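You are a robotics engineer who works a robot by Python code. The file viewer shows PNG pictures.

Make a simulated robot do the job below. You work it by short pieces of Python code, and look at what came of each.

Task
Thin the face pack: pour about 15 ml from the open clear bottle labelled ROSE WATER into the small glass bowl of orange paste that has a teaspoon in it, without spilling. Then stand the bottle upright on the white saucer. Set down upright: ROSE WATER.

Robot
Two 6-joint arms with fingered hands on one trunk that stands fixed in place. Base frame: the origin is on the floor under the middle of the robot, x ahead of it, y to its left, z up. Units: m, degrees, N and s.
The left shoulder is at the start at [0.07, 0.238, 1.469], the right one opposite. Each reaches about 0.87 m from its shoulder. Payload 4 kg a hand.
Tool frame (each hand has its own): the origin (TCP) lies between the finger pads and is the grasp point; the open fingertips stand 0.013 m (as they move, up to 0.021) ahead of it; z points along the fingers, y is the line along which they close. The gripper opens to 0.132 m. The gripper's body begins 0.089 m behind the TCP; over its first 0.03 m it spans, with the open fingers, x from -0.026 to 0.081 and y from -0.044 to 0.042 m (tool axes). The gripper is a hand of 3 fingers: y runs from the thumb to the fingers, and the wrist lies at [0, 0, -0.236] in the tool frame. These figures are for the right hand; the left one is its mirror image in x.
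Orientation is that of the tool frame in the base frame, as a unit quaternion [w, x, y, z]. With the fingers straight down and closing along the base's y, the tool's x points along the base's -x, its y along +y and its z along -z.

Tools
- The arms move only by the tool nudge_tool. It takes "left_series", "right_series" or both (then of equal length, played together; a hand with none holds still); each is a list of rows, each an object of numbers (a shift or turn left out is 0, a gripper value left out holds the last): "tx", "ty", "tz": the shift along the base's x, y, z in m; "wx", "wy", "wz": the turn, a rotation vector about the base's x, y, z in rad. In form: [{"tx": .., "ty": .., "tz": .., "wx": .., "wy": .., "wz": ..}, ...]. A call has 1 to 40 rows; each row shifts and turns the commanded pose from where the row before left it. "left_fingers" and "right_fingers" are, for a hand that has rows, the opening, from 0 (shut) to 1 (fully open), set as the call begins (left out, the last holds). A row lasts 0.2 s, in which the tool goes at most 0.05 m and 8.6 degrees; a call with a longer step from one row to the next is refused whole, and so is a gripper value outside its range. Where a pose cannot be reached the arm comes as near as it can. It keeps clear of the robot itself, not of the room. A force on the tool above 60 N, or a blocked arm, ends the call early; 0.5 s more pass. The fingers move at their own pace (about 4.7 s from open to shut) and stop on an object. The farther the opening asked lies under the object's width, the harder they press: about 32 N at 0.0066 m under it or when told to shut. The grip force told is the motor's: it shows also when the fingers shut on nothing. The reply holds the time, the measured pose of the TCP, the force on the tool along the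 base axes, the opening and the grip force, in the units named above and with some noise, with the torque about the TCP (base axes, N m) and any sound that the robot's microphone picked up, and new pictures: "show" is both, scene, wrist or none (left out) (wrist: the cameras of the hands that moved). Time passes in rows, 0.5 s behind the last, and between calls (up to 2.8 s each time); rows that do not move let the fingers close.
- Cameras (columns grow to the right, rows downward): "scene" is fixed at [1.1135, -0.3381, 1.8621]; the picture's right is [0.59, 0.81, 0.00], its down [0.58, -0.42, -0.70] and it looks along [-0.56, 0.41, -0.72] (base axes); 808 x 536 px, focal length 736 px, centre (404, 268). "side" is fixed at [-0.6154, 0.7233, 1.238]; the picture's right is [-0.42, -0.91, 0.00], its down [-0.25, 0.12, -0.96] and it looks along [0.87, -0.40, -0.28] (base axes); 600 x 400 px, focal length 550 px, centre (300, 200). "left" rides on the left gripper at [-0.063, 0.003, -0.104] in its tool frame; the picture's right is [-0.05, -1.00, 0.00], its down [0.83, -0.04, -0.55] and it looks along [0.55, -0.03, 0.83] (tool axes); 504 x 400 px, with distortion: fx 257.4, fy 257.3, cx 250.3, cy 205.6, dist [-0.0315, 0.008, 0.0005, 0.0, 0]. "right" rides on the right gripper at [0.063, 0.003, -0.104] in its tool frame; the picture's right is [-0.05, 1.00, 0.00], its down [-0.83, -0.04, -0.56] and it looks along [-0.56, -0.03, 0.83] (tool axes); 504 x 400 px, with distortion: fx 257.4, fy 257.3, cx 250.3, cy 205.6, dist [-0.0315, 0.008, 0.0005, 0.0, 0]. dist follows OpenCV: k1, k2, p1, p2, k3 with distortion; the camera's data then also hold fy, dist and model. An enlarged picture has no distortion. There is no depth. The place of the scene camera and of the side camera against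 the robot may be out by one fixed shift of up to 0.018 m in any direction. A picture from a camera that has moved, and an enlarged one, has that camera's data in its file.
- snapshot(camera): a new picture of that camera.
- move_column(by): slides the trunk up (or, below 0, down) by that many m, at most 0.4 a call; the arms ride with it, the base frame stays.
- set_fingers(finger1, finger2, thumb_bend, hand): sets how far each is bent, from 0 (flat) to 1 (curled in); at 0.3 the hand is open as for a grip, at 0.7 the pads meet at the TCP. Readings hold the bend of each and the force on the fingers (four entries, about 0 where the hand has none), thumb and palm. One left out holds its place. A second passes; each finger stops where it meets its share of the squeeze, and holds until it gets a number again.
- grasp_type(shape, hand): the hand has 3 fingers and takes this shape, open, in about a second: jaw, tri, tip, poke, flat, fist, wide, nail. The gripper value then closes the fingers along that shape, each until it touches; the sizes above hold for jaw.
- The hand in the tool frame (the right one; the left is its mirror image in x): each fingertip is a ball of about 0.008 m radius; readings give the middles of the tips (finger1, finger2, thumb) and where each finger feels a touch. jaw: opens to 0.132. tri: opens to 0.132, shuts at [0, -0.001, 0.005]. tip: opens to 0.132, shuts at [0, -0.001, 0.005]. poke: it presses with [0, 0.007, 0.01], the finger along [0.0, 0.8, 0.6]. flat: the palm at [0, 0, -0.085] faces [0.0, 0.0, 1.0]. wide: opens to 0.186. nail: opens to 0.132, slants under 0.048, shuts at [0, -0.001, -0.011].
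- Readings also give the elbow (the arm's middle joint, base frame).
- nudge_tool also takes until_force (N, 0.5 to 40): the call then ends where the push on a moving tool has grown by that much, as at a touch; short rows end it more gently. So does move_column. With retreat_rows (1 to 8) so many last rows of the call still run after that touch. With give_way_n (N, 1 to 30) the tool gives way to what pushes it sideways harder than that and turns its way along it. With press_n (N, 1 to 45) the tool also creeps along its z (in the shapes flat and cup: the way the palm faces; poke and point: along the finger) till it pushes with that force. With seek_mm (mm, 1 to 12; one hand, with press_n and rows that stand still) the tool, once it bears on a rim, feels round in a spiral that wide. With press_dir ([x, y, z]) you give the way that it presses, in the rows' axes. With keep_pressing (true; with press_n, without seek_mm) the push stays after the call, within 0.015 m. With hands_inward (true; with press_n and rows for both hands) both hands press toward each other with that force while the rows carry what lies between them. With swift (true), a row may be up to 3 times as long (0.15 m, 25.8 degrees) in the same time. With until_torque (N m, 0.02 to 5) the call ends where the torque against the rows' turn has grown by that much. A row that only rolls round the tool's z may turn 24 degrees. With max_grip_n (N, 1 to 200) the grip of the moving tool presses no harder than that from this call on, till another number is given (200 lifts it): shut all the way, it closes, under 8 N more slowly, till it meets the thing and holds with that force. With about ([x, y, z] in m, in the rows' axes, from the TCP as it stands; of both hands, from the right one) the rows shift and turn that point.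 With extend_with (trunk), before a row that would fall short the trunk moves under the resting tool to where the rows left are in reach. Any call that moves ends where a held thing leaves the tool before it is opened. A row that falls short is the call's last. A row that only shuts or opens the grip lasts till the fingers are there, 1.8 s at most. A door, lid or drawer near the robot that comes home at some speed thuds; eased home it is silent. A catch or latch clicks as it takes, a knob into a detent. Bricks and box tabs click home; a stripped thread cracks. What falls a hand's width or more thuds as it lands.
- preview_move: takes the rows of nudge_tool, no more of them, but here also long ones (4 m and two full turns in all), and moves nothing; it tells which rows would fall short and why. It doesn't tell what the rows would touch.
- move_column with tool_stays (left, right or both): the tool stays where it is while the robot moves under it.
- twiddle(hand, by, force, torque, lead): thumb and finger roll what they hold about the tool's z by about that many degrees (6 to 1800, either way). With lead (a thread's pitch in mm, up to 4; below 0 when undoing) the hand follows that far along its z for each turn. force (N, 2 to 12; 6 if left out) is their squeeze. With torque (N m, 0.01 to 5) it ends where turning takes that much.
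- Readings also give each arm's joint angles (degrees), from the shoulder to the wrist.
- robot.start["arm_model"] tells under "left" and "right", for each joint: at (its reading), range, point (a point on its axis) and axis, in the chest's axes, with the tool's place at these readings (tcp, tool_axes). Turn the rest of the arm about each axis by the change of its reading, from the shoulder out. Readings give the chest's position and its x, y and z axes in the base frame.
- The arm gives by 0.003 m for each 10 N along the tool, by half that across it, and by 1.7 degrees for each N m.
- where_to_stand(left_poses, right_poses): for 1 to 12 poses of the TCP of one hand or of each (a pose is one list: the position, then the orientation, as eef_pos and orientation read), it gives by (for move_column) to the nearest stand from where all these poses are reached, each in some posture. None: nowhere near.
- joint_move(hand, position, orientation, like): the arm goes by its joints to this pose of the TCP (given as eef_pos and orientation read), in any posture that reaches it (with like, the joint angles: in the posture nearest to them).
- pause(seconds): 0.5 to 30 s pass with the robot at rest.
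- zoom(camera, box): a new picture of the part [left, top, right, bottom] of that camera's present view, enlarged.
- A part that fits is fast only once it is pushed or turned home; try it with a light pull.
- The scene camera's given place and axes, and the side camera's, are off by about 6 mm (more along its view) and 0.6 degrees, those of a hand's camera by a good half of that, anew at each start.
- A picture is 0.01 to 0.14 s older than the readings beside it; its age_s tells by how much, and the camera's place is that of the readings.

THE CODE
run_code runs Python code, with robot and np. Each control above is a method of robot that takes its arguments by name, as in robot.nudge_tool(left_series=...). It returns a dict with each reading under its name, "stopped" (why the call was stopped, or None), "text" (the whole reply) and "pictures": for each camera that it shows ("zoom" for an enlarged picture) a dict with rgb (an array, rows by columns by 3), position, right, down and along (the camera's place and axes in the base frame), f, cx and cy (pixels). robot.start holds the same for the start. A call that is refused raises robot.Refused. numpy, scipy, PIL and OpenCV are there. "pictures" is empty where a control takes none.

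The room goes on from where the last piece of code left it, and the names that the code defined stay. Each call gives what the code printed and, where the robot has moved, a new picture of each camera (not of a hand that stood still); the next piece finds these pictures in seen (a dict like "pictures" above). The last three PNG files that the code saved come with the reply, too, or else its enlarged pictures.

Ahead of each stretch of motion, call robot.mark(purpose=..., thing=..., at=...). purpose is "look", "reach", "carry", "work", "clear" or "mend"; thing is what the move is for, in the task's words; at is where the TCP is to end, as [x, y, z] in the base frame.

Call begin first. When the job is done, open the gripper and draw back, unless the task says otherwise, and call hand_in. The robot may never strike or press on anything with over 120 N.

Request:
begin()

```text
The code runs in /workdir/runs/start0.
time_s: 0.0
left_eef_pos: [0.3828, 0.5059, 1.0821]
left_orientation: [-0.002, -0.001, 1.0, -0.001]
left_ft_force: [-0.1, -0.1, -0.3]
left_moment: [-0.02, -0.01, -0.02]
left_finger_gap: 0.1317
left_gripper_force: 0.0
left_shape: jaw
left_bend: [0.3, 0.3, 0.3]
left_finger forces: [0.1, 0.1, 0.1, 0.0, 0.0, 0.1]
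left_fingertips: [[-0.0117, 0.075, 0.0051], [0.0117, 0.0741, 0.0056], [0.0002, -0.0744, 0.0034]]
left_joint angles: [-20.3, 83.3, 0.0, 105.0, 78.1, -72.1, 105.7]
left_elbow: [0.0866, 0.5548, 1.4277]
right_eef_pos: [0.5439, -0.2372, 1.031]
right_orientation: [-0.001, 0.0, 1.0, -0.001]
right_ft_force: [-0.3, 1.3, 0.2]
right_moment: [0.02, 0.0, 0.03]
right_finger_gap: 0.1318
right_gripper_force: 0.1
right_shape: jaw
right_bend: [0.3, 0.3, 0.3]
right_finger forces: [0.0, 0.0, 0.0, 0.0, 0.0, 0.0]
right_fingertips: [[0.0121, 0.0738, 0.0046], [-0.0111, 0.0741, 0.0046], [-0.0003, -0.0753, 0.0049]]
right_joint angles: [25.4, 0.0, 0.0, 84.1, 0.0, -109.4, -90.0]
right_elbow: [0.234, -0.2399, 1.1943]
trunk travel left (down, up): [-0.914, 0.026]
chest position: [0.0033, 0.0018, 1.4692]
chest axes: [[1.0, 0.0, -0.0022], [0.0, 1.0, -0.0012], [0.0022, 0.0012, 1.0]]
at 0 s; pictures: scene, right, left, side
```

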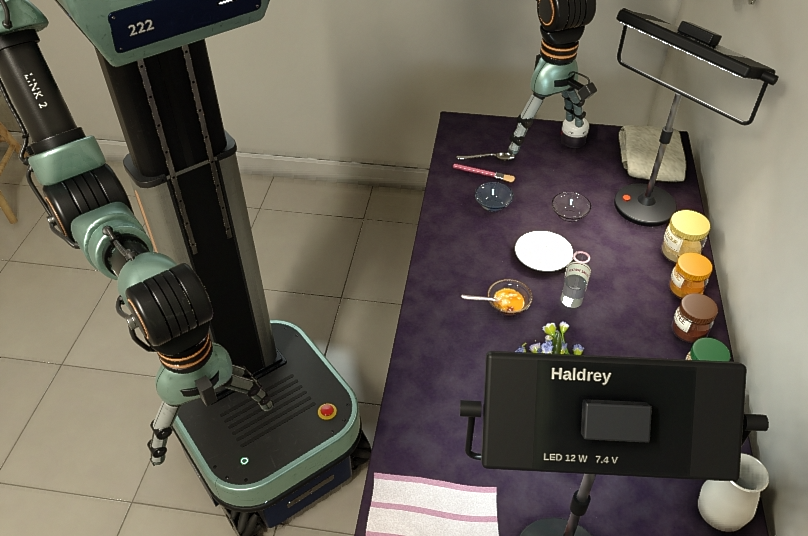

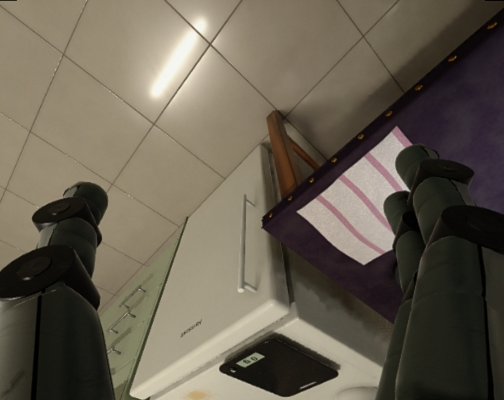

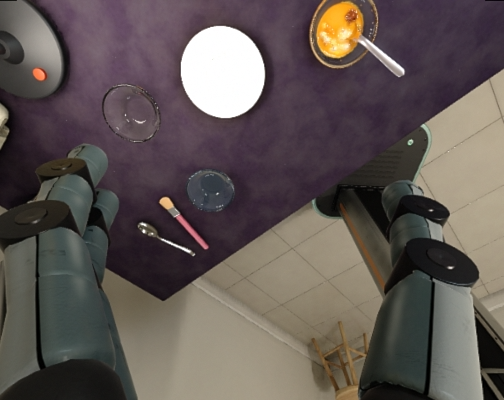

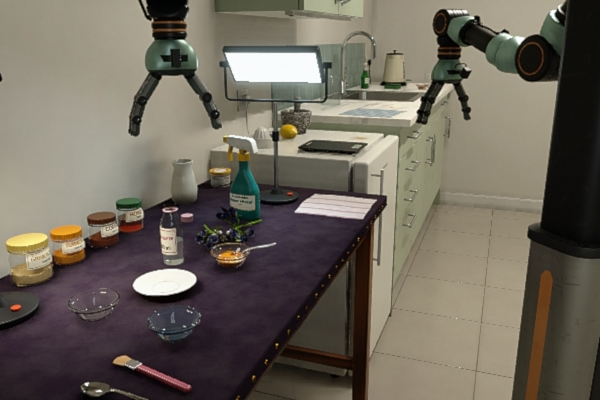

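```python
print(robot.start.keys())
for k,v in robot.start['pictures'].items():
    print(k,{a:b for a,b in v.items() if a!='rgb'})
print(robot.start['arm_model'])
from PIL import Image
z1=robot.zoom(camera='scene',box=[450,215,630,335])
z2=robot.zoom(camera='side',box=[125,190,290,300])
print(z1['text']);
for z in (z1,z2):
    print({a:b for a,b in z['pictures']['zoom'].items() if a!='rgb'}, z['pictures']['zoom']['rgb'].shape)
```

```text
dict_keys(['stopped', 'text', 'time_s', 'left_eef_pos', 'left_orientation', 'left_ft_force', 'left_moment', 'left_finger_gap', 'left_gripper_force', 'left_shape', 'left_bend', 'left_finger forces', 'left_fingertips', 'left_joint angles', 'left_elbow', 'right_eef_pos', 'right_orientation', 'right_ft_force', 'right_moment', 'right_finger_gap', 'right_gripper_force', 'right_shape', 'right_bend', 'right_finger forces', 'right_fingertips', 'right_joint angles', 'right_elbow', 'trunk travel left (down, up)', 'chest position', 'chest axes', 'pictures', 'arm_model'])
scene {'position': array([ 1.1135, -0.3381,  1.8621]), 'right': array([0.5912, 0.8065, 0.    ]), 'down': array([ 0.5785, -0.4241, -0.6968]), 'along': array([-0.562 ,  0.4119, -0.7173]), 'f': 736.3, 'cx': 404.0, 'cy': 268.0, 'age_s': 0.036}
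right {'position': array([ 0.4813, -0.2328,  1.1351]), 'right': array([ 5.230e-02,  9.986e-01, -8.000e-04]), 'down': array([ 0.8309, -0.0432,  0.5547]), 'along': array([ 0.5539, -0.0297, -0.8321]), 'f': 257.4, 'cx': 250.3, 'cy': 205.6, 'fy': 257.3, 'dist': array([-0.0315,  0.008 ,  0.0005,  0.    ,  0.    ]), 'model': 'radial', 'age_s': 0.021}
left {'position': array([0.4452, 0.5088, 1.1857]), 'right': array([ 0.0528, -0.9986,  0.0019]), 'down': array([-0.8299, -0.0428,  0.5563]), 'along': array([-0.5554, -0.0309, -0.831 ]), 'f': 257.4, 'cx': 250.3, 'cy': 205.6, 'fy': 257.3, 'dist': array([-0.0315,  0.008 ,  0.0005,  0.    ,  0.    ]), 'model': 'radial', 'age_s': 0.035}
side {'position': array([-0.6154,  0.7233,  1.238 ]), 'right': array([-0.4206, -0.9073,  0.    ]), 'down': array([-0.2502,  0.116 , -0.9612]), 'along': array([ 0.8721, -0.4042, -0.2758]), 'f': 549.5, 'cx': 300.0, 'cy': 200.0, 'age_s': 0.033}
{'left': {'at': [-20.34, 83.3, 0.0, 105.0, 78.12, -72.06, 105.67], 'range': [[-66.0, 170.0], [-23.0, 147.0], [0.0, 0.0], [2.0, 144.0], [-164.0, 164.0], [-115.0, 115.0], [-172.0, 172.0]], 'point': [[0.0668, 0.1661, 0.0008], [0.0668, 0.2359, 0.0009], [0.0629, 0.3315, -0.0096], [0.0819, 0.5543, -0.0442], [0.1806, 0.5571, -0.0808], [0.3773, 0.5021, -0.1464], [0.3774, 0.5022, -0.2014]], 'axis': [[0.0, -1.0, -0.0012], [0.9384, 0.0004, -0.3455], [0.0, 0.0, 0.0], [-0.3431, -0.1155, -0.9322], [-0.9169, 0.2567, 0.3057], [-0.2702, -0.9628, -0.0021], [-0.0029, -0.0014, 1.0]], 'slides': [False, False, False, False, False, False, False], 'tcp': [0.378, 0.5024, -0.3828], 'tool_axes': [[-1.0, 0.0002, -0.0029], [0.0002, 1.0, 0.0014], [0.0029, 0.0014, -1.0]]}, 'right': {'at': [25.36, 0.01, 0.0, 84.09, 0.0, -109.38, -90.04], 'range': [[-66.0, 170.0], [-23.0, 147.0], [0.0, 0.0], [2.0, 144.0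], [-164.0, 164.0], [-115.0, 115.0], [-172.0, 172.0]], 'point': [[0.0668, -0.1696, 0.0004], [0.0668, -0.2394, 0.0003], [0.1082, -0.2393, -0.0865], [0.2317, -0.2391, -0.2762], [0.3369, -0.2391, -0.2705], [0.539, -0.2392, -0.1987], [0.5392, -0.2392, -0.2537]], 'axis': [[0.0, -1.0, -0.0012], [-0.9027, 0.0005, -0.4303], [0.0, 0.0, 0.0], [-0.0001, -1.0, -0.001], [0.9422, -0.0004, 0.3351], [-0.0001, -1.0, -0.001], [0.0035, 0.001, -1.0]], 'slides': [False, False, False, False, False, False, False], 'tcp': [0.5398, -0.239, -0.435], 'tool_axes': [[-1.0, -0.0006, -0.0035], [-0.0006, 1.0, 0.001], [0.0035, 0.001, -1.0]]}}
4.47 times; it has an f, cx and cy of its own
{'position': array([ 1.1135, -0.3381,  1.8621]), 'right': array([0.5912, 0.8065, 0.    ]), 'down': array([ 0.5785, -0.4241, -0.6968]), 'along': array([-0.562 ,  0.4119, -0.7173]), 'f': 3288.9, 'cx': -203.5, 'cy': 236.7, 'age_s': 0.036} (536, 808, 3)
{'position': array([-0.6154,  0.7233,  1.238 ]), 'right': array([-0.4206, -0.9073,  0.    ]), 'down': array([-0.2502,  0.116 , -0.9612]), 'along': array([ 0.8721, -0.4042, -0.2758]), 'f': 1998.2, 'cx': 636.4, 'cy': 36.4, 'age_s': 0.033} (400, 600, 3)
at 0 s; pictures: 002_zoom.png, 003_zoom.png
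```

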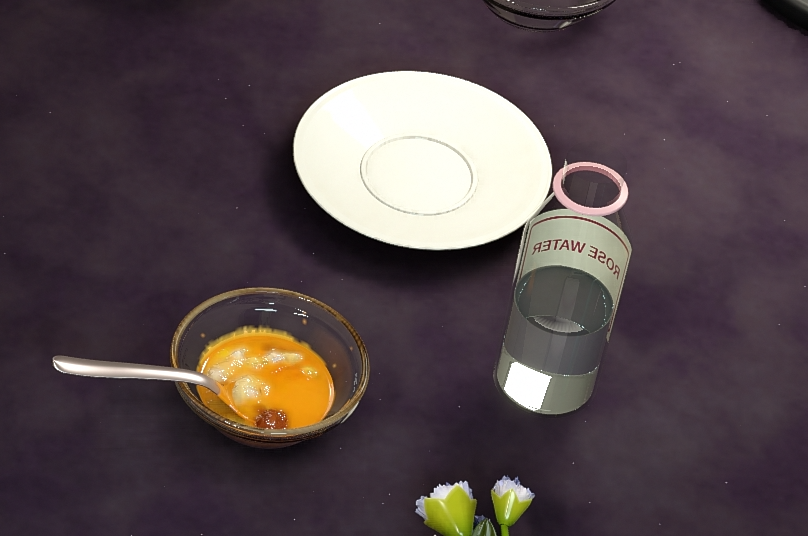

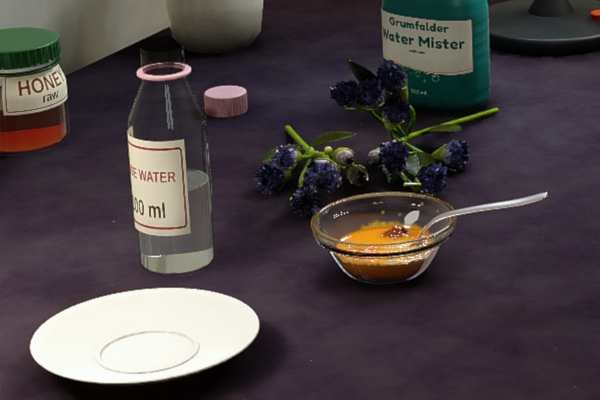

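```python
P={}
def Z(name,cam,box):
    z=robot.zoom(camera=cam,box=box); P[name]=z['pictures']['zoom']; 
    print(name,{a:b for a,b in P[name].items() if a in('f','cx','cy')})
    return P[name]
P['sc1']=z1['pictures']['zoom'];P['si1']=z2['pictures']['zoom']
for k,v in robot.start['pictures'].items(): P[k]=v
Z('si2','side',[122,200,222,270])
Z('sc2','scene',[508,235,642,324])
Z('si3','side',[190,220,290,287])
```

```text
si2 {'f': 3140.0, 'cx': 1031.4, 'cy': 0.0}
sc2 {'f': 4434.5, 'cx': -625.8, 'cy': 198.7}
si3 {'f': 3280.6, 'cx': 658.2, 'cy': -119.4}
at 0 s; pictures: 004_zoom.png, 005_zoom.png, 006_zoom.png
```

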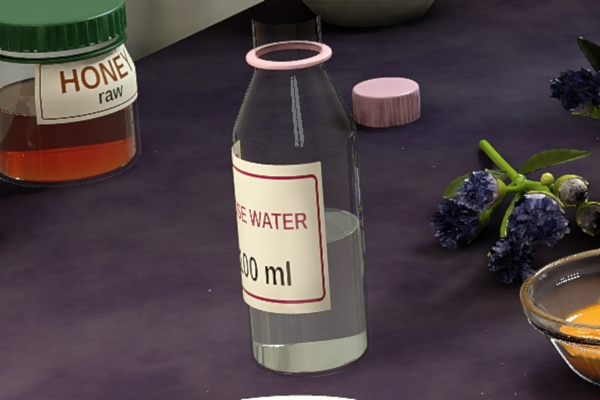

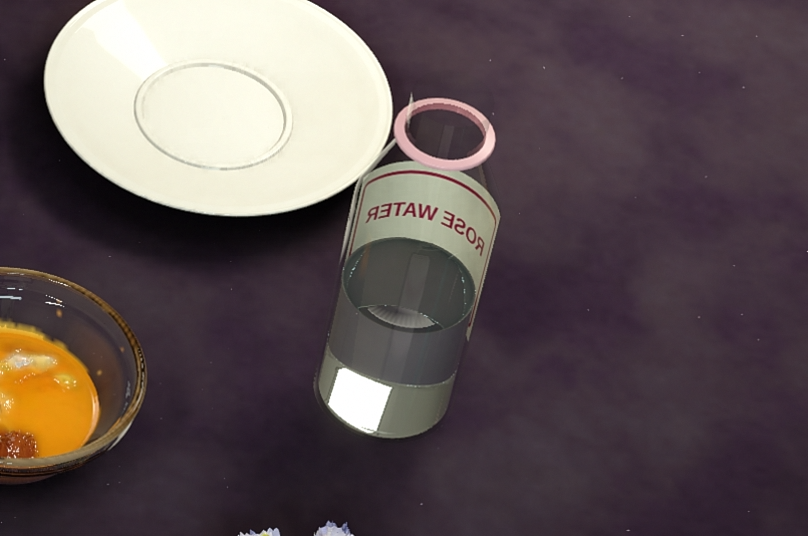

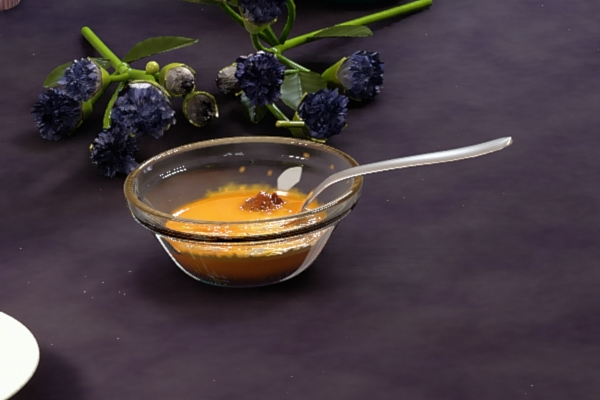

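```python
import cv2
from scipy.spatial.transform import Rotation as Rot
from scipy.optimize import least_squares
np.set_printoptions(precision=4,suppress=True)
def ray(c,u,v):
    if isinstance(c,str): c=P[c]
    if 'dist' in c:
        K=np.array([[c['f'],0,c['cx']],[0,c['fy'],c['cy']],[0,0,1]])
        x,y=cv2.undistortPoints(np.array([[[u,v]]],float),K,np.array(c['dist']))[0,0]
    else:
        x,y=(u-c['cx'])/c['f'],(v-c['cy'])/c['f']
    d=c['right']*x+c['down']*y+c['along']
    return np.array(c['position']),d/np.linalg.norm(d)
def proj(c,X):
    if isinstance(c,str): c=P[c]
    X=np.atleast_2d(X)-c['position']
    z=X@c['along'];x=X@c['right']/z;y=X@c['down']/z
    if 'dist' in c:
        k1,k2,p1,p2,k3=c['dist'];r2=x*x+y*y;s=1+k1*r2+k2*r2**2+k3*r2**3
        x,y=x*s+2*p1*x*y+p2*(r2+2*x*x),y*s+p1*(r2+2*y*y)+2*p2*x*y
    return np.c_[c['f']*x+c['cx'],c.get('fy',c['f'])*y+c['cy']]
def tri(*obs):
    A=np.zeros((3,3));b=np.zeros(3);rs=[]
    for c,u,v in obs:
        o,d=ray(c,u,v);M=np.eye(3)-np.outer(d,d);A+=M;b+=M@o;rs.append((o,M))
    X=np.linalg.solve(A,b)
    return X,[round(float(np.linalg.norm(M@(X-o))),4) for o,M in rs]
def onz(c,u,v,z):
    o,d=ray(c,u,v);return o+d*(z-o[2])/d[2]
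print('ring',tri(('sc2',444.5,133),('si2',289,55)))
print('saucer',tri(('sc1',419,175),('si1',147,352)),tri(('sc1',422,160),('si1',145,335),('left',223,72)))
print('spoon end',tri(('sc1',53,364),('si1',547,195)),tri(('sc1',53,364),('si1',547,195),('left',403,75)))
print('bowl rim',tri(('sc1',270,365),('si1',383,221)))
Z('l1','left',[160,0,430,150])
Z('l2','left',[90,70,290,270])
Z('si4','side',[40,260,240,400])
```

```text
ring (array([0.5267, 0.5019, 0.8926]), [0.0003, 0.0003])
saucer (array([0.4011, 0.546 , 0.7738]), [0.0006, 0.0006]) (array([0.4008, 0.5454, 0.7839]), [0.0012, 0.0006, 0.0016])
spoon end (array([0.4217, 0.3028, 0.8194]), [0.0013, 0.0013]) (array([0.4171, 0.3054, 0.8182]), [0.0035, 0.0033, 0.0037])
bowl rim (array([0.466 , 0.3901, 0.8013]), [0.0005, 0.0005])
l1 {'f': 468.4, 'cx': 167.8, 'cy': 386.4}
l2 {'f': 500.3, 'cx': 371.7, 'cy': 268.7}
si4 {'f': 1570.0, 'cx': 757.1, 'cy': -171.4}
at 0 s; pictures: 007_zoom.png, 008_zoom.png, 009_zoom.png
```

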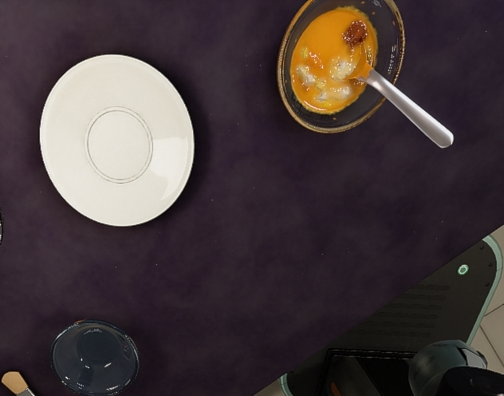

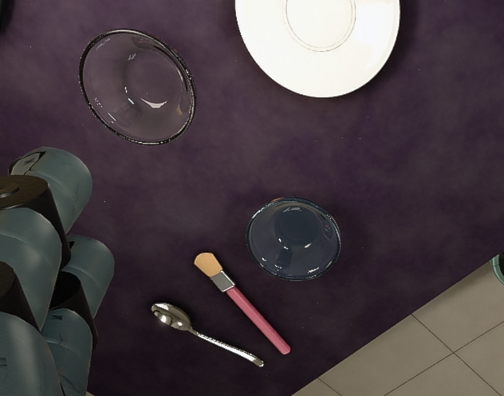

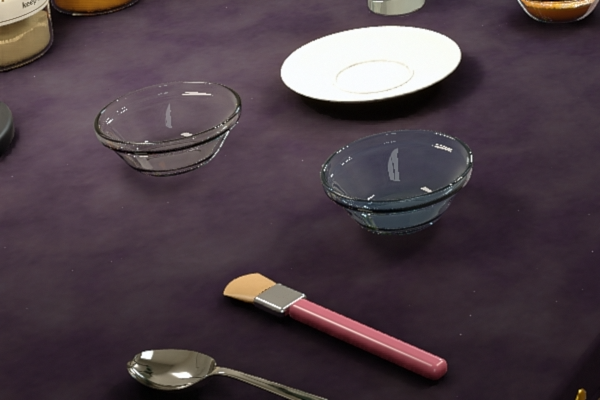

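```python
def Rq(q): return Rot.from_quat([q[1],q[2],q[3],q[0]]).as_matrix()
def qR(R):
    q=Rot.from_matrix(R).as_quat();return [q[3],q[0],q[1],q[2]]
S=robot.start
def tips(S,h): return np.array(S[h+'_eef_pos'])+np.array(S[h+'_fingertips'])@Rq(S[h+'_orientation']).T
def draw(c,pts,rad=None,img=None,col=(0,255,0)):
    if isinstance(c,str): c=P[c]
    if img is None: img=np.ascontiguousarray(c['rgb']).copy()
    for X in np.atleast_2d(pts):
        u,v=proj(c,X)[0]
        r=2 if rad is None else rad*c['f']/((X-c['position'])@c['along'])
        cv2.circle(img,(int(round(u*16)),int(round(v*16))),int(r*16),col,1,cv2.LINE_AA,4)
    return img
for h in('left','right'):
    for c in('scene','side'): print(h,c,proj(c,tips(S,h)))
Z('tl_sc','scene',[480,75,615,165]);Z('tr_sc','scene',[140,380,290,480])
Z('tl_si','side',[120,70,240,150]);Z('tr_si','side',[395,70,495,137])
a=np.vstack([draw('tl_sc',tips(S,'left'),.008),draw('tr_sc',tips(S,'right'),.008)])
b=np.vstack([draw('tl_si',tips(S,'left'),.008),draw('tr_si',tips(S,'right'),.008)])
Image.fromarray(a).save('a.png');Image.fromarray(b).save('b.png')
Image.fromarray(draw('left',tips(S,'left'),.008)).save('c.png')
```

```text
left scene [[576.8653 126.5399]
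 [567.2964 120.9349]
 [511.7169 151.8816]]
left side [[134.7443 136.1305]
 [137.4347 138.3105]
 [217.4622 130.4779]]
right scene [[254.2797 394.695 ]
 [262.7508 406.3075]
 [153.8789 459.762 ]]
right side [[424.8464 127.7383]
 [419.2641 126.5615]
 [466.9029 123.6682]]
tl_sc {'f': 4385.2, 'cx': -450.6, 'cy': 1149.4}
tr_sc {'f': 3946.7, 'cx': 1417.0, 'cy': -600.3}
tl_si {'f': 2747.5, 'cx': 900.0, 'cy': 650.0}
tr_si {'f': 3280.6, 'cx': -565.7, 'cy': 776.1}
at 0 s; pictures: a.png, b.png, c.png
```

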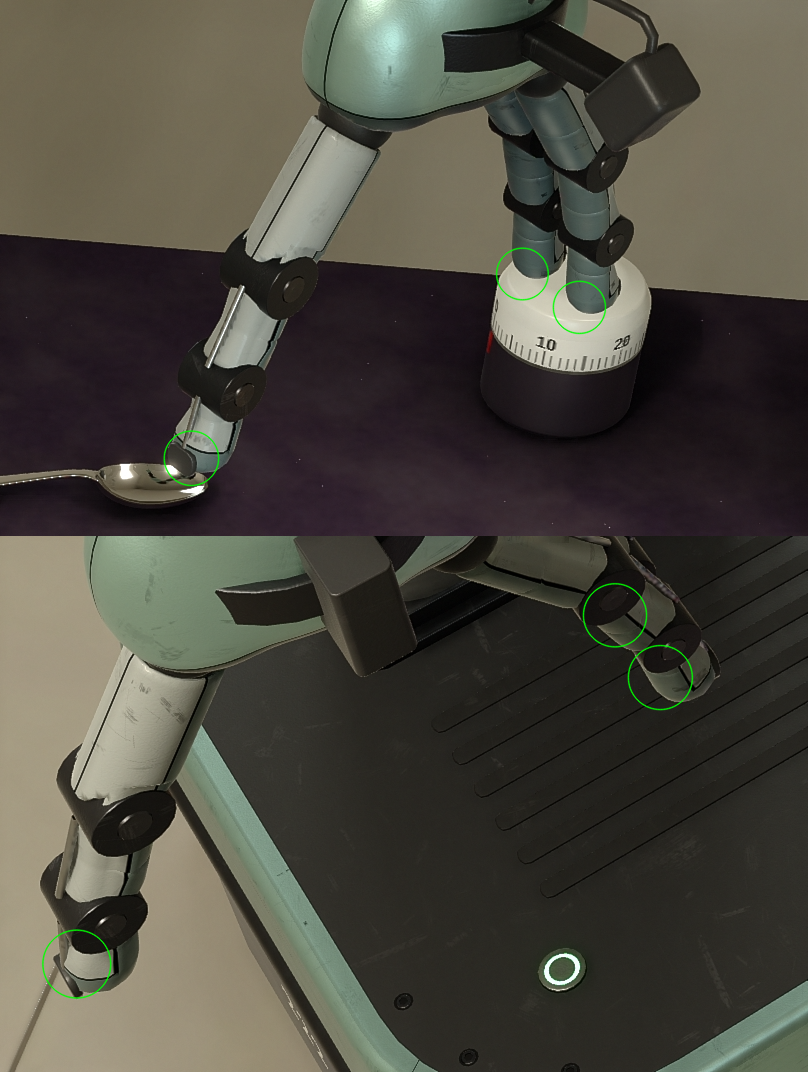

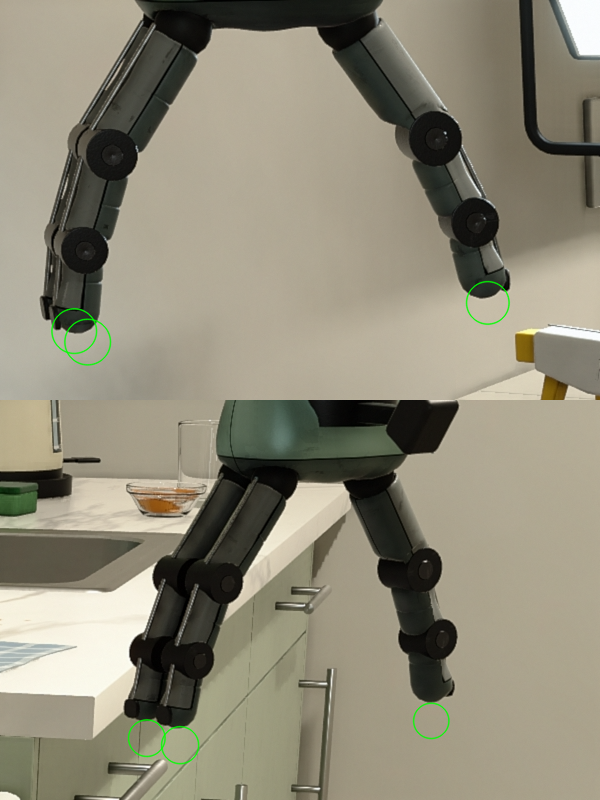

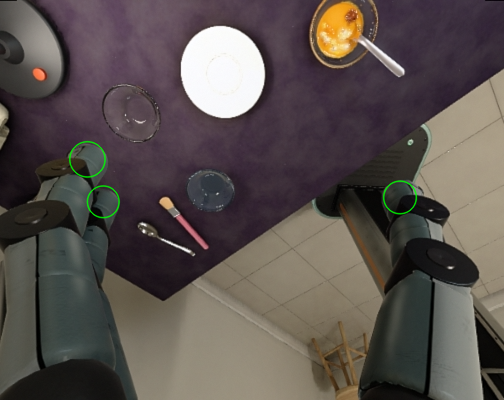

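```python
Z('sc3','scene',[440,135,600,241]);Z('si5','side',[60,320,200,400]);Z('l3','left',[125,160,255,263])
```

```text
sc3 {'f': 3718.4, 'cx': -181.8, 'cy': 672.0}
si5 {'f': 2355.0, 'cx': 1028.6, 'cy': -457.1}
l3 {'f': 979.2, 'cx': 483.4, 'cy': 175.2}
at 0 s; pictures: 014_zoom.png, 015_zoom.png, 016_zoom.png
```

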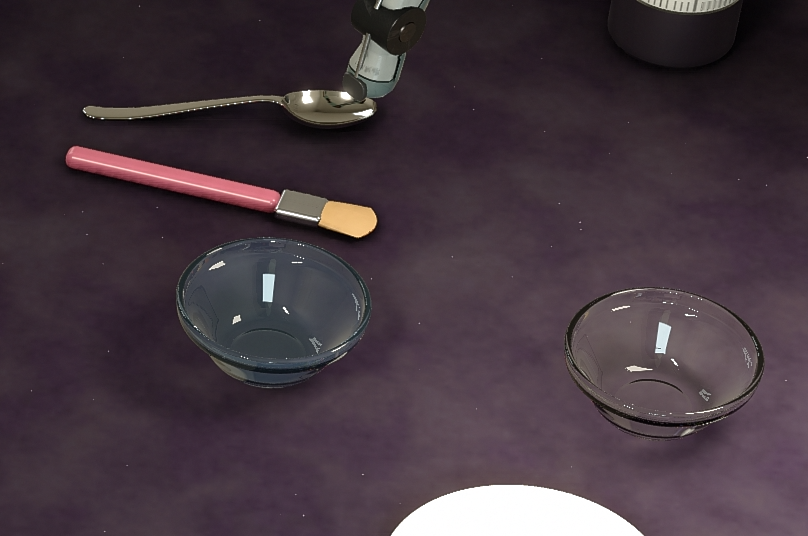

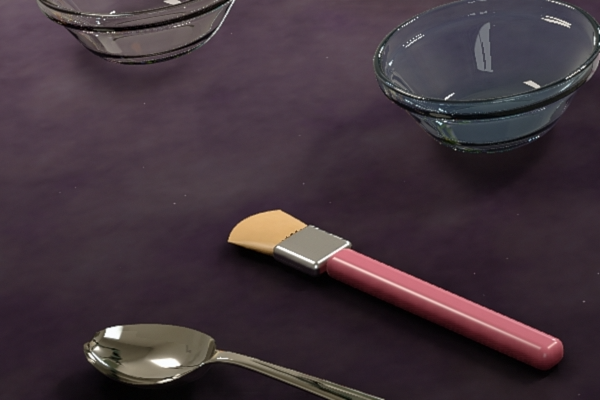

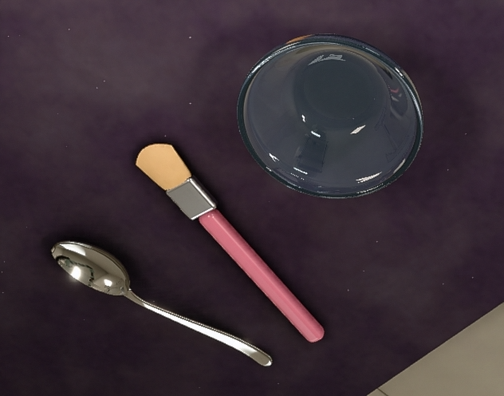

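```python
Z('sc4','scene',[545,160,680,250]);Z('si6','side',[0,270,130,357]);Z('l4','left',[0,40,170,175]);Z('l5','left',[295,0,415,95]);Z('l6','left',[155,18,290,125])
Image.fromarray(P['sc4']['rgb']).save('a.png');Image.fromarray(P['si6']['rgb']).save('b.png')
Image.fromarray(np.hstack([P[k]['rgb'] for k in('l4','l5','l6')])).save('c.png')
```

```text
sc4 {'f': 4385.2, 'cx': -837.7, 'cy': 643.2}
si6 {'f': 2526.4, 'cx': 1379.3, 'cy': -321.8}
l4 {'f': 726.2, 'cx': 729.5, 'cy': 482.2}
l5 {'f': 1019.6, 'cx': -172.1, 'cy': 836.8}
l6 {'f': 921.6, 'cx': 353.6, 'cy': 685.2}
at 0 s; pictures: a.png, b.png, c.png
```

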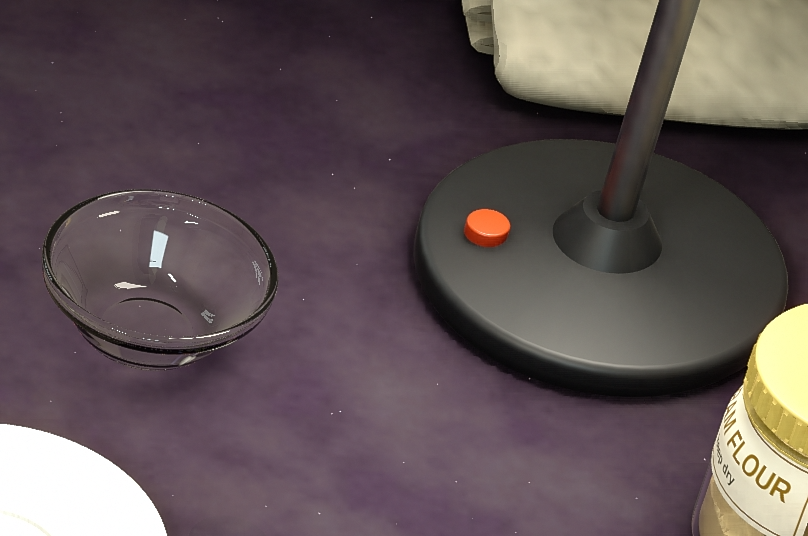

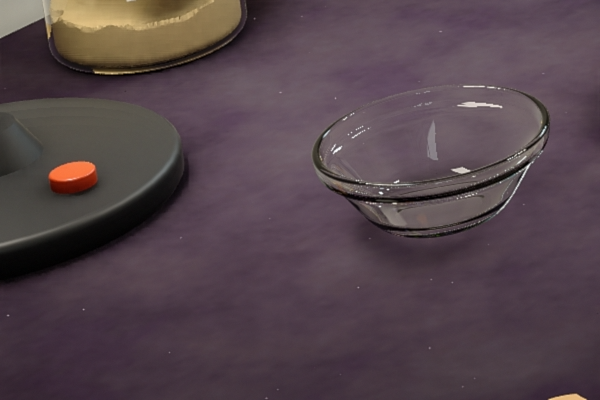

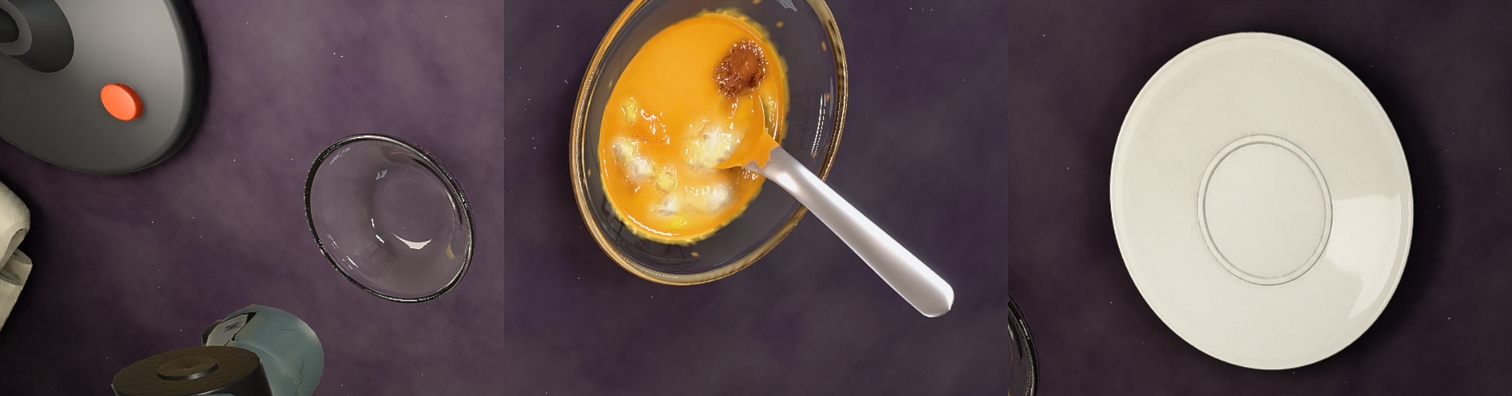

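```python
P0={k:dict(v) for k,v in P.items()}
def camof(c):
    p=np.array(c['position'])
    if np.allclose(p,P0['scene']['position'],atol=1e-3): return 'scene'
    if np.allclose(p,P0['side']['position'],atol=1e-3): return 'side'
    return 'left'
def corr(c,par):
    c=dict(c);n=camof(c);t,w=par[n][:3],par[n][3:]
    A=np.c_[c['right'],c['down'],c['along']]
    A2=A@Rot.from_rotvec(w).as_matrix()
    c['position']=c['position']+(A@t if n=='left' else t)
    c['right'],c['down'],c['along']=A2.T
    return c
TL,TR=tips(S,'left'),tips(S,'right')
known=[(TL[2],'tl_sc',205,449),(TL[0],'tl_sc',590,287),(TL[1],'tl_sc',536,255),(TR[2],'tr_sc',91,421),(TR[1],'tr_sc',677,133),
(TL[2],'tl_si',481,276),(TL[1],'tl_si',77,309),(TR[2],'tr_si',430,283),(TR[0],'tr_si',177,308),(TR[1],'tr_si',143,301)]
ties={'button':[('sc4',487,223),('si6',72,171),('l4',119,101)],
'ferrule':[('sc3',302,204),('si5',314,243),('l3',190,199)],
'brushend':[('sc3',70,156),('si5',550,354),('l3',315,335)],
'spoonneck':[('sc3',283,100),('si5',216,353),('l3',128,291)],
'spoonend':[('sc1',54,363),('si3',510,141),('l5',441,309)],
'saucer_in':[('sc1',419,175),('si1',147,352),('l6',257.5,209.5)],
'ring':[('sc2',444.5,133),('si2',289,55)],
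}
names=list(ties)
def unpack(x): return {'scene':np.r_[x[0:3]+x[18:21],x[3:6]],'side':np.r_[x[6:9]+x[18:21],x[9:12]],'left':x[12:18]}
def res(x):
    par=unpack(x);r=[]
    r+=list(x[0:3]/.005)+list(x[3:6]/.007)+list(x[6:9]/.005)+list(x[9:12]/.007)+list(x[12:15]/.002)+list(x[15:18]/.004)+list(x[18:21]/.008)
    for X,c,u,v in known:
        cc=corr(P0[c],par);d=(X-cc['position'])@cc['along']
        r+=list((proj(cc,X)[0]-[u,v])*d/cc['f']/.0012)
    for i,n in enumerate(names):
        X=x[21+3*i:24+3*i]
        for c,u,v in ties[n]:
            cc=corr(P0[c],par);d=(X-cc['position'])@cc['along']
            r+=list((proj(cc,X)[0]-[u,v])*d/cc['f']/.0007)
    return np.array(r)
x0=np.r_[np.zeros(21),np.concatenate([tri(*ties[n])[0] for n in names])]
sol=least_squares(res,x0);par=unpack(sol.x);print(par,sol.cost);print(np.round(sol.fun,1))
for i,n in enumerate(names):print(n,sol.x[21+3*i:24+3*i])
for k in P0:P[k]=corr(P0[k],par)
def Z(name,cam,box):
    z=robot.zoom(camera=cam,box=box); P0[name]=z['pictures']['zoom'];P[name]=corr(P0[name],par)
    return P[name]
```

```text
{'scene': array([ 0.0009, -0.0022, -0.0064,  0.0023, -0.0026,  0.0054]), 'side': array([ 0.0014, -0.0025, -0.0063, -0.0058, -0.0003,  0.0044]), 'left': array([-0.0006, -0.0005,  0.0001,  0.0018,  0.0003, -0.0002])} 8.337057537492957
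[-0.  -0.  -0.2  0.3 -0.4  0.8  0.1 -0.1 -0.2 -0.8 -0.   0.6 -0.3 -0.2
  0.1  0.5  0.1 -0.   0.1 -0.2 -0.7 -0.1 -1.5  0.6  0.8 -0.3  0.6  0.4
  0.2 -0.  -0.  -0.3 -1.2  0.3  1.  -0.2  0.1  0.2  0.1  0.4  0.2  0.6
 -0.2  0.4  0.2  0.1  0.2 -0.3 -0.1 -0.3 -0.1  0.1 -0.2  1.  -0.5  1.
  0.4  0.1 -0.1 -1.1  0.4 -0.7 -0.4 -0.3 -0.2 -0.4 -0.2 -0.5  0.3  0.3
 -0.1  0.3  0.3  0.4 -0.1 -0.3  0.3 -0.4  0.2 -0.4 -0.2]
button [0.3872 0.8071 0.7824]
ferrule [0.1446 0.6456 0.7674]
brushend [0.0495 0.5851 0.7648]
spoonneck [0.085  0.6849 0.7733]
spoonend [0.4147 0.3041 0.8089]
saucer_in [0.3962 0.5455 0.7647]
ring [0.5219 0.5015 0.8825]
at 0 s; pictures: none, as the robot has not moved
```

```python
Z('si7','side',[122,195,222,262]);Z('si8','side',[122,210,222,277])
def up(name,box,s,g=0.6):
    im=P[name]['rgb'][box[1]:box[3],box[0]:box[2]].astype(float)/255
    im=(im**g*255).astype(np.uint8)
    return cv2.resize(im,None,fx=s,fy=s,interpolation=cv2.INTER_CUBIC)
Image.fromarray(up('si7',[200,20,400,220],5,.55)).save('a.png')
Image.fromarray(up('si8',[200,130,400,350],5,.7)).save('b.png')
Image.fromarray(up('sc2',[290,50,530,450],3,.6)).save('c.png')
```

```text
at 0 s; pictures: a.png, b.png, c.png
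```

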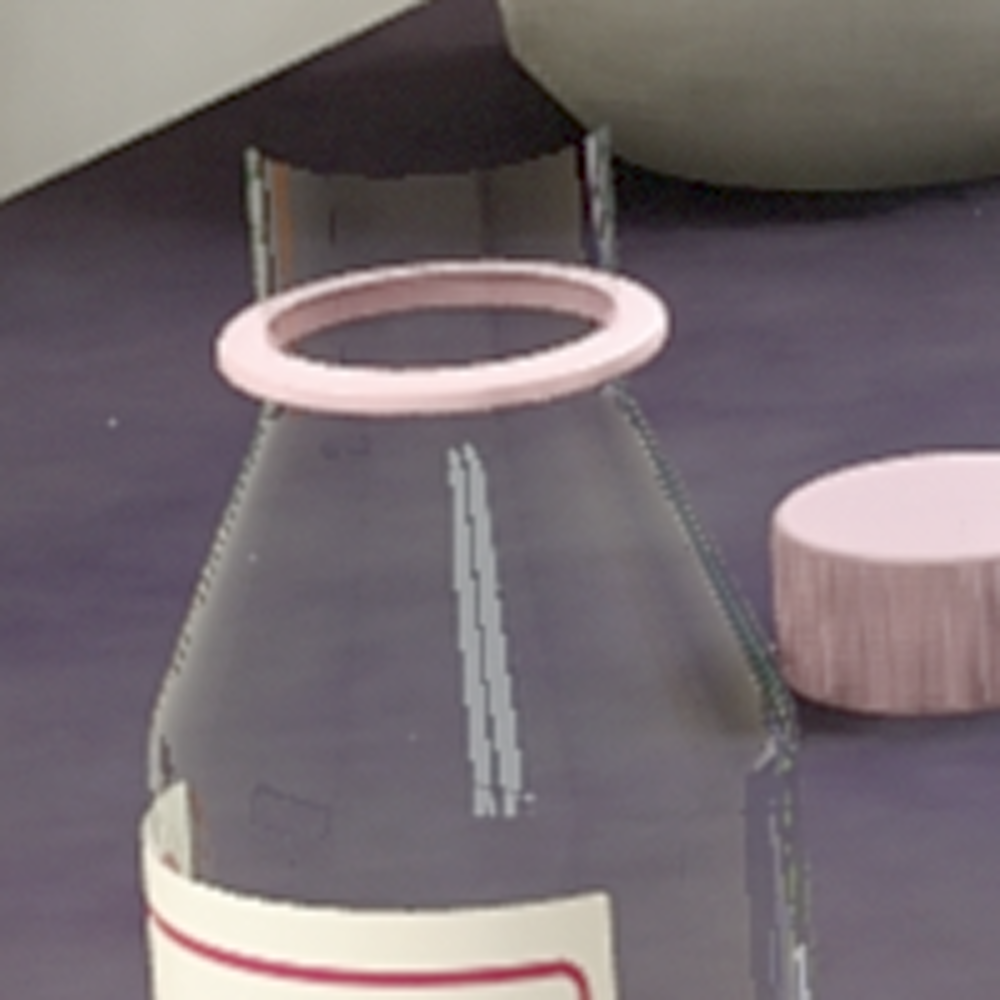

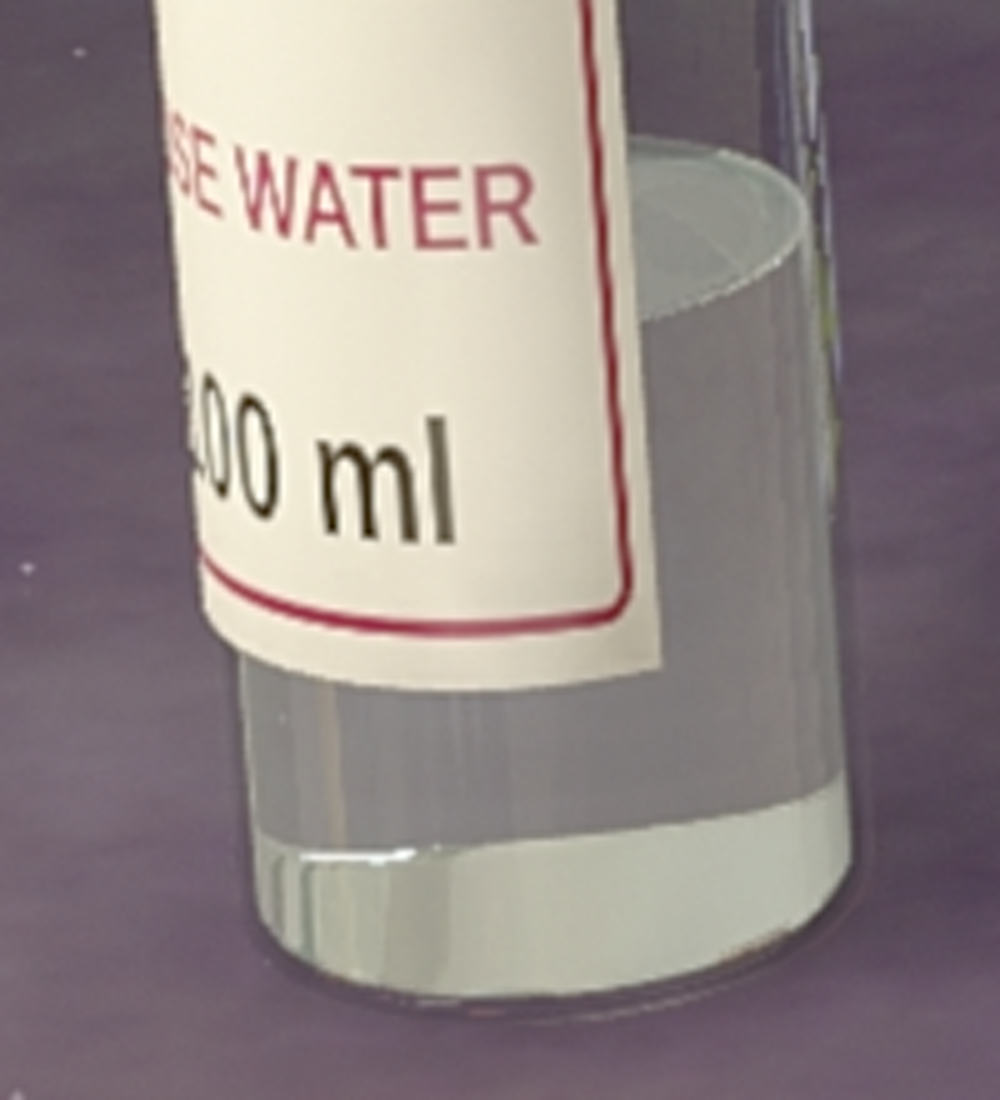

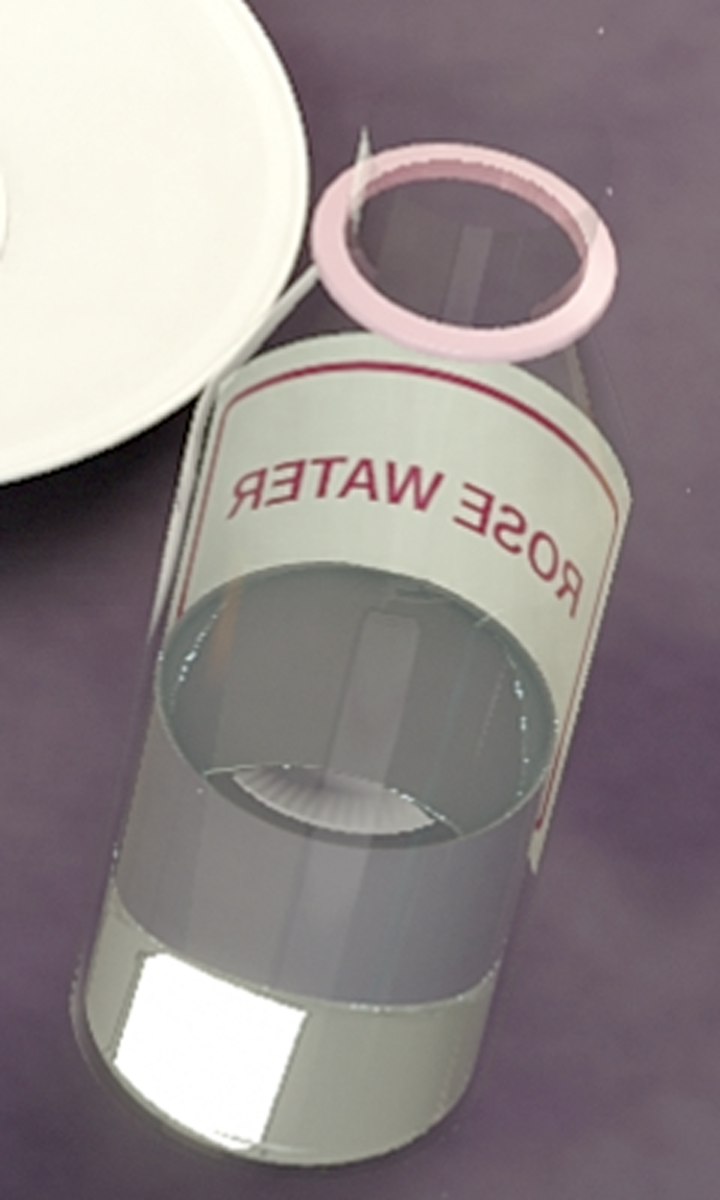

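```python
def U(name,box,s,pts): return [(name,box[0]+(u+.5)/s-.5,box[1]+(v+.5)/s-.5) for u,v in pts]
A_=lambda p:U('si7',[200,20],5,p);B_=lambda p:U('si8',[200,130],5,p);C_=lambda p:U('sc2',[290,50],3,p)
th=np.linspace(0,2*np.pi,1441)
def circ(c,r): return np.c_[c[0]+r*np.cos(th),c[1]+r*np.sin(th),np.full_like(th,c[2])]
def cres(obs,c,r):
    out=[]
    for n,u,v in obs:
        cc=P[n];pp=proj(cc,circ(c,r));d=cv2.pointPolygonTest(pp.astype(np.float32),(float(u),float(v)),True)
        out.append(d*((np.array(c)-cc['position'])@cc['along'])/cc['f']*1000)
    return out
def fitc(obs,x0,free=(0,1,2,3)):
    x0=np.array(x0,float);free=list(free)
    def f(y):
        x=x0.copy();x[free]=y;return cres(obs,x[:3],x[3])
    s=least_squares(f,x0[free],diff_step=1e-4,x_scale=1e-3);x=x0.copy();x[free]=s.x
    return x,np.round(s.fun,2)
ringo=A_([(217,350),(668,320),(440,415),(480,260),(300,404),(600,386),(300,286),(600,272)])+C_([(312,235),(617,265),(450,143),(480,362),(360,322),(580,330),(560,178),(350,170)])
x,r=fitc(ringo,[.522,.5015,.8825,.017]);print('ring',x,r);BX=x[:2]
ringi=A_([(264,335),(618,305),(440,370),(450,276)])+C_([(347,235),(588,258),(455,158),(475,326)])
print('ringi',fitc(ringi,[*BX,.883,.014]))
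wat=B_([(806,215),(640,138),(720,150),(780,178),(780,262),(720,296),(650,318)])+C_([(160,680),(555,735),(340,562),(380,848),(200,775),(500,822),(220,588),(480,612)])
print('water',fitc(wat,[*BX,.82,.023]))
bot=B_([(260,915),(320,972),(400,995),(500,998),(650,980),(780,935),(850,865)])+C_([(88,1020),(130,1100),(200,1145),(290,1163),(400,1145),(465,1095)])
print('water bottom',fitc(bot,[*BX,.765,.023]),fitc(bot,[*BX,.765,.023],(2,3)))
print('top',fitc(A_([(250,148),(330,172),(420,177),(520,163),(607,128)]),[*BX,.895,.014],(2,3)))
print('outer bottom',fitc(B_([(245,920),(340,1000),(520,1020),(650,1005),(790,950),(868,865)]),[*BX,.76,.025],(2,3)))
print('label top',fitc(A_([(142,830),(185,785),(200,878),(300,903),(420,909),(606,894)])+C_([(220,380),(290,341),(560,395),(630,490)]),[*BX,.84,.025],(2,3)))
print('label bot',fitc(B_([(205,615),(270,665),(370,686),(500,689),(660,665)]),[*BX,.79,.025],(2,3)))
def rz(n,u,v):
    o,d=ray(n,u,v);t=((BX-o[:2])@d[:2])/(d[:2]@d[:2]);X=o+t*d;return round(np.linalg.norm(X[:2]-BX),4),round(X[2],4)
for o in A_([(247,150),(609,128),(258,290),(614,260),(268,415),(625,390),(215,545),(705,545),(152,735),(790,715),(150,780),(810,950)])+B_([(160,20),(820,50),(840,450),(200,590)]):print(o,rz(*o))
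bowl=[('sc1',171,355),('sc1',369,372),('sc1',265,288),('sc1',275,443),('sc1',200,308),('sc1',340,318),('si3',124,188),('si3',363,178),('si3',250,136),('l5',66,160),('l5',180,285),('l5',344,70),('l5',100,250),('l5',270,247),('l5',122,10)]
print('bowl rim',fitc(bowl,[.462,.39,.79,.043]))
paste=[('sc1',196,385),('sc1',334,388),('sc1',262,334),('sc1',310,348),('l5',96,160),('l5',180,241),('l5',215,13),('l5',281,80),('l5',135,50),('si3',166,222),('si3',245,191)]
print('paste',fitc(paste,[.462,.39,.775,.03]))
print('bowl base',fitc([('si3',245,287),('si3',200,281),('si3',290,279)],[.462,.39,.76,.022],(2,3)))
sau=[('sc1',293,150),('sc1',552,172),('sc1',410,71),('sc1',435,249),('si1',30,348),('si1',260,325),('si1',165,288),('si1',125,383),('l6',103,190),('l6',405,215),('l6',240,32),('l6',265,369)]
print('saucer',fitc(sau,[.396,.5455,.775,.06]))
sin=[('sc1',361,170),('sc1',478,180),('sc1',415,136),('sc1',422,215),('si1',96,357),('si1',199,347),('si1',150,331),('si1',143,373),('l6',190,205),('l6',325,213),('l6',252,134),('l6',260,285)]
print('saucer in',fitc(sin,[.396,.5455,.765,.03]))
```

```text
ring [0.5219 0.5015 0.8825 0.0159] [ 0.31 -0.02 -0.94 -0.82 -0.44 -0.93 -0.71 -0.61  0.61  0.12 -0.15 -0.1
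  0.02  0.51 -0.18  0.39]
ringi (array([0.5219, 0.5016, 0.8838, 0.0123]), array([ 0.19, -0.33,  0.02,  0.4 ,  0.27, -0.21, -0.18,  0.12]))
water (array([0.5219, 0.5015, 0.8139, 0.0211]), array([-0.18, -0.17, -0.26, -0.06, -0.32, -0.32, -0.24,  0.46, -0.01,
       -0.19,  0.27,  0.28, -0.1 ,  0.05,  0.18]))
water bottom (array([0.5217, 0.5015, 0.7632, 0.0213]), array([ 0.06,  0.03, -0.21, -0.01,  0.07,  0.14, -0.03,  0.18, -0.29,
       -0.23,  0.23,  0.3 , -0.24])) (array([0.5219, 0.5015, 0.7632, 0.0212]), array([-0.01, -0.02, -0.24, -0.04,  0.05,  0.11, -0.08,  0.09, -0.29,
       -0.17,  0.32,  0.41, -0.17]))
top (array([0.5219, 0.5015, 0.8983, 0.0128]), array([ 0.28,  0.18, -0.1 , -0.08, -0.29]))
outer bottom (array([0.5219, 0.5015, 0.7621, 0.0224]), array([ 0.05,  0.11, -0.19, -0.25,  0.36, -0.12]))
label top (array([0.5219, 0.5015, 0.8472, 0.0234]), array([-0.04,  0.52,  0.34,  0.16,  0.09, -0.32, -0.18, -0.26,  0.14,
       -0.16]))
label bot (array([0.5219, 0.5015, 0.7881, 0.0236]), array([ 0.03, -0.11, -0.04, -0.01,  0.14]))
('si7', 249.0, 49.6) (np.float64(0.0125), np.float64(0.8975))
('si7', 321.4, 45.2) (np.float64(0.0127), np.float64(0.8972))
('si7', 251.2, 77.6) (np.float64(0.0125), np.float64(0.887))
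('si7', 322.4, 71.6) (np.float64(0.0124), np.float64(0.8873))
('si7', 253.2, 102.6) (np.float64(0.0125), np.float64(0.8777))
('si7', 324.6, 97.6) (np.float64(0.0125), np.float64(0.8775))
('si7', 242.6, 128.6) (np.float64(0.0169), np.float64(0.8683))
('si7', 340.6, 128.6) (np.float64(0.0173), np.float64(0.8654))
('si7', 230.0, 166.6) (np.float64(0.0223), np.float64(0.8544))
('si7', 357.6, 162.6) (np.float64(0.0225), np.float64(0.8521))
('si7', 229.6, 175.6) (np.float64(0.0227), np.float64(0.8511))
('si7', 361.6, 209.6) (np.float64(0.0228), np.float64(0.834))
('si8', 231.6, 133.6) (np.float64(0.0233), np.float64(0.833))
('si8', 363.6, 139.6) (np.float64(0.023), np.float64(0.8265))
('si8', 367.6, 219.6) (np.float64(0.0225), np.float64(0.7953))
('si8', 239.6, 247.6) (np.float64(0.0237), np.float64(0.789))
bowl rim (array([0.4594, 0.3899, 0.7919, 0.0434]), array([ 0.8 ,  0.26, -1.1 , -1.98,  0.59,  0.3 ,  0.12,  0.45, -1.33,
       -0.22, -0.55,  0.59, -0.41, -0.11,  0.99]))
paste (array([0.4585, 0.3899, 0.7767, 0.0305]), array([ 0.53,  0.19,  0.13, -0.52, -0.03, -0.52, -0.61,  0.2 , -0.  ,
        0.95, -0.11]))
bowl base (array([0.462 , 0.39  , 0.7594, 0.0228]), array([ 0.08,  0.36, -0.45]))
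saucer (array([0.3955, 0.5454, 0.776 , 0.06  ]), array([ 0.07, -0.43,  0.22,  0.15, -0.29, -0.42, -0.26, -0.11,  0.26,
        0.08,  0.36,  0.16]))
saucer in (array([0.3957, 0.5453, 0.765 , 0.0273]), array([ 0.32, -0.43,  0.76,  0.23,  0.1 ,  0.17,  0.2 ,  0.33, -0.05,
       -0.38,  0.11, -0.74]))
at 0 s; pictures: none, as the robot has not moved
```

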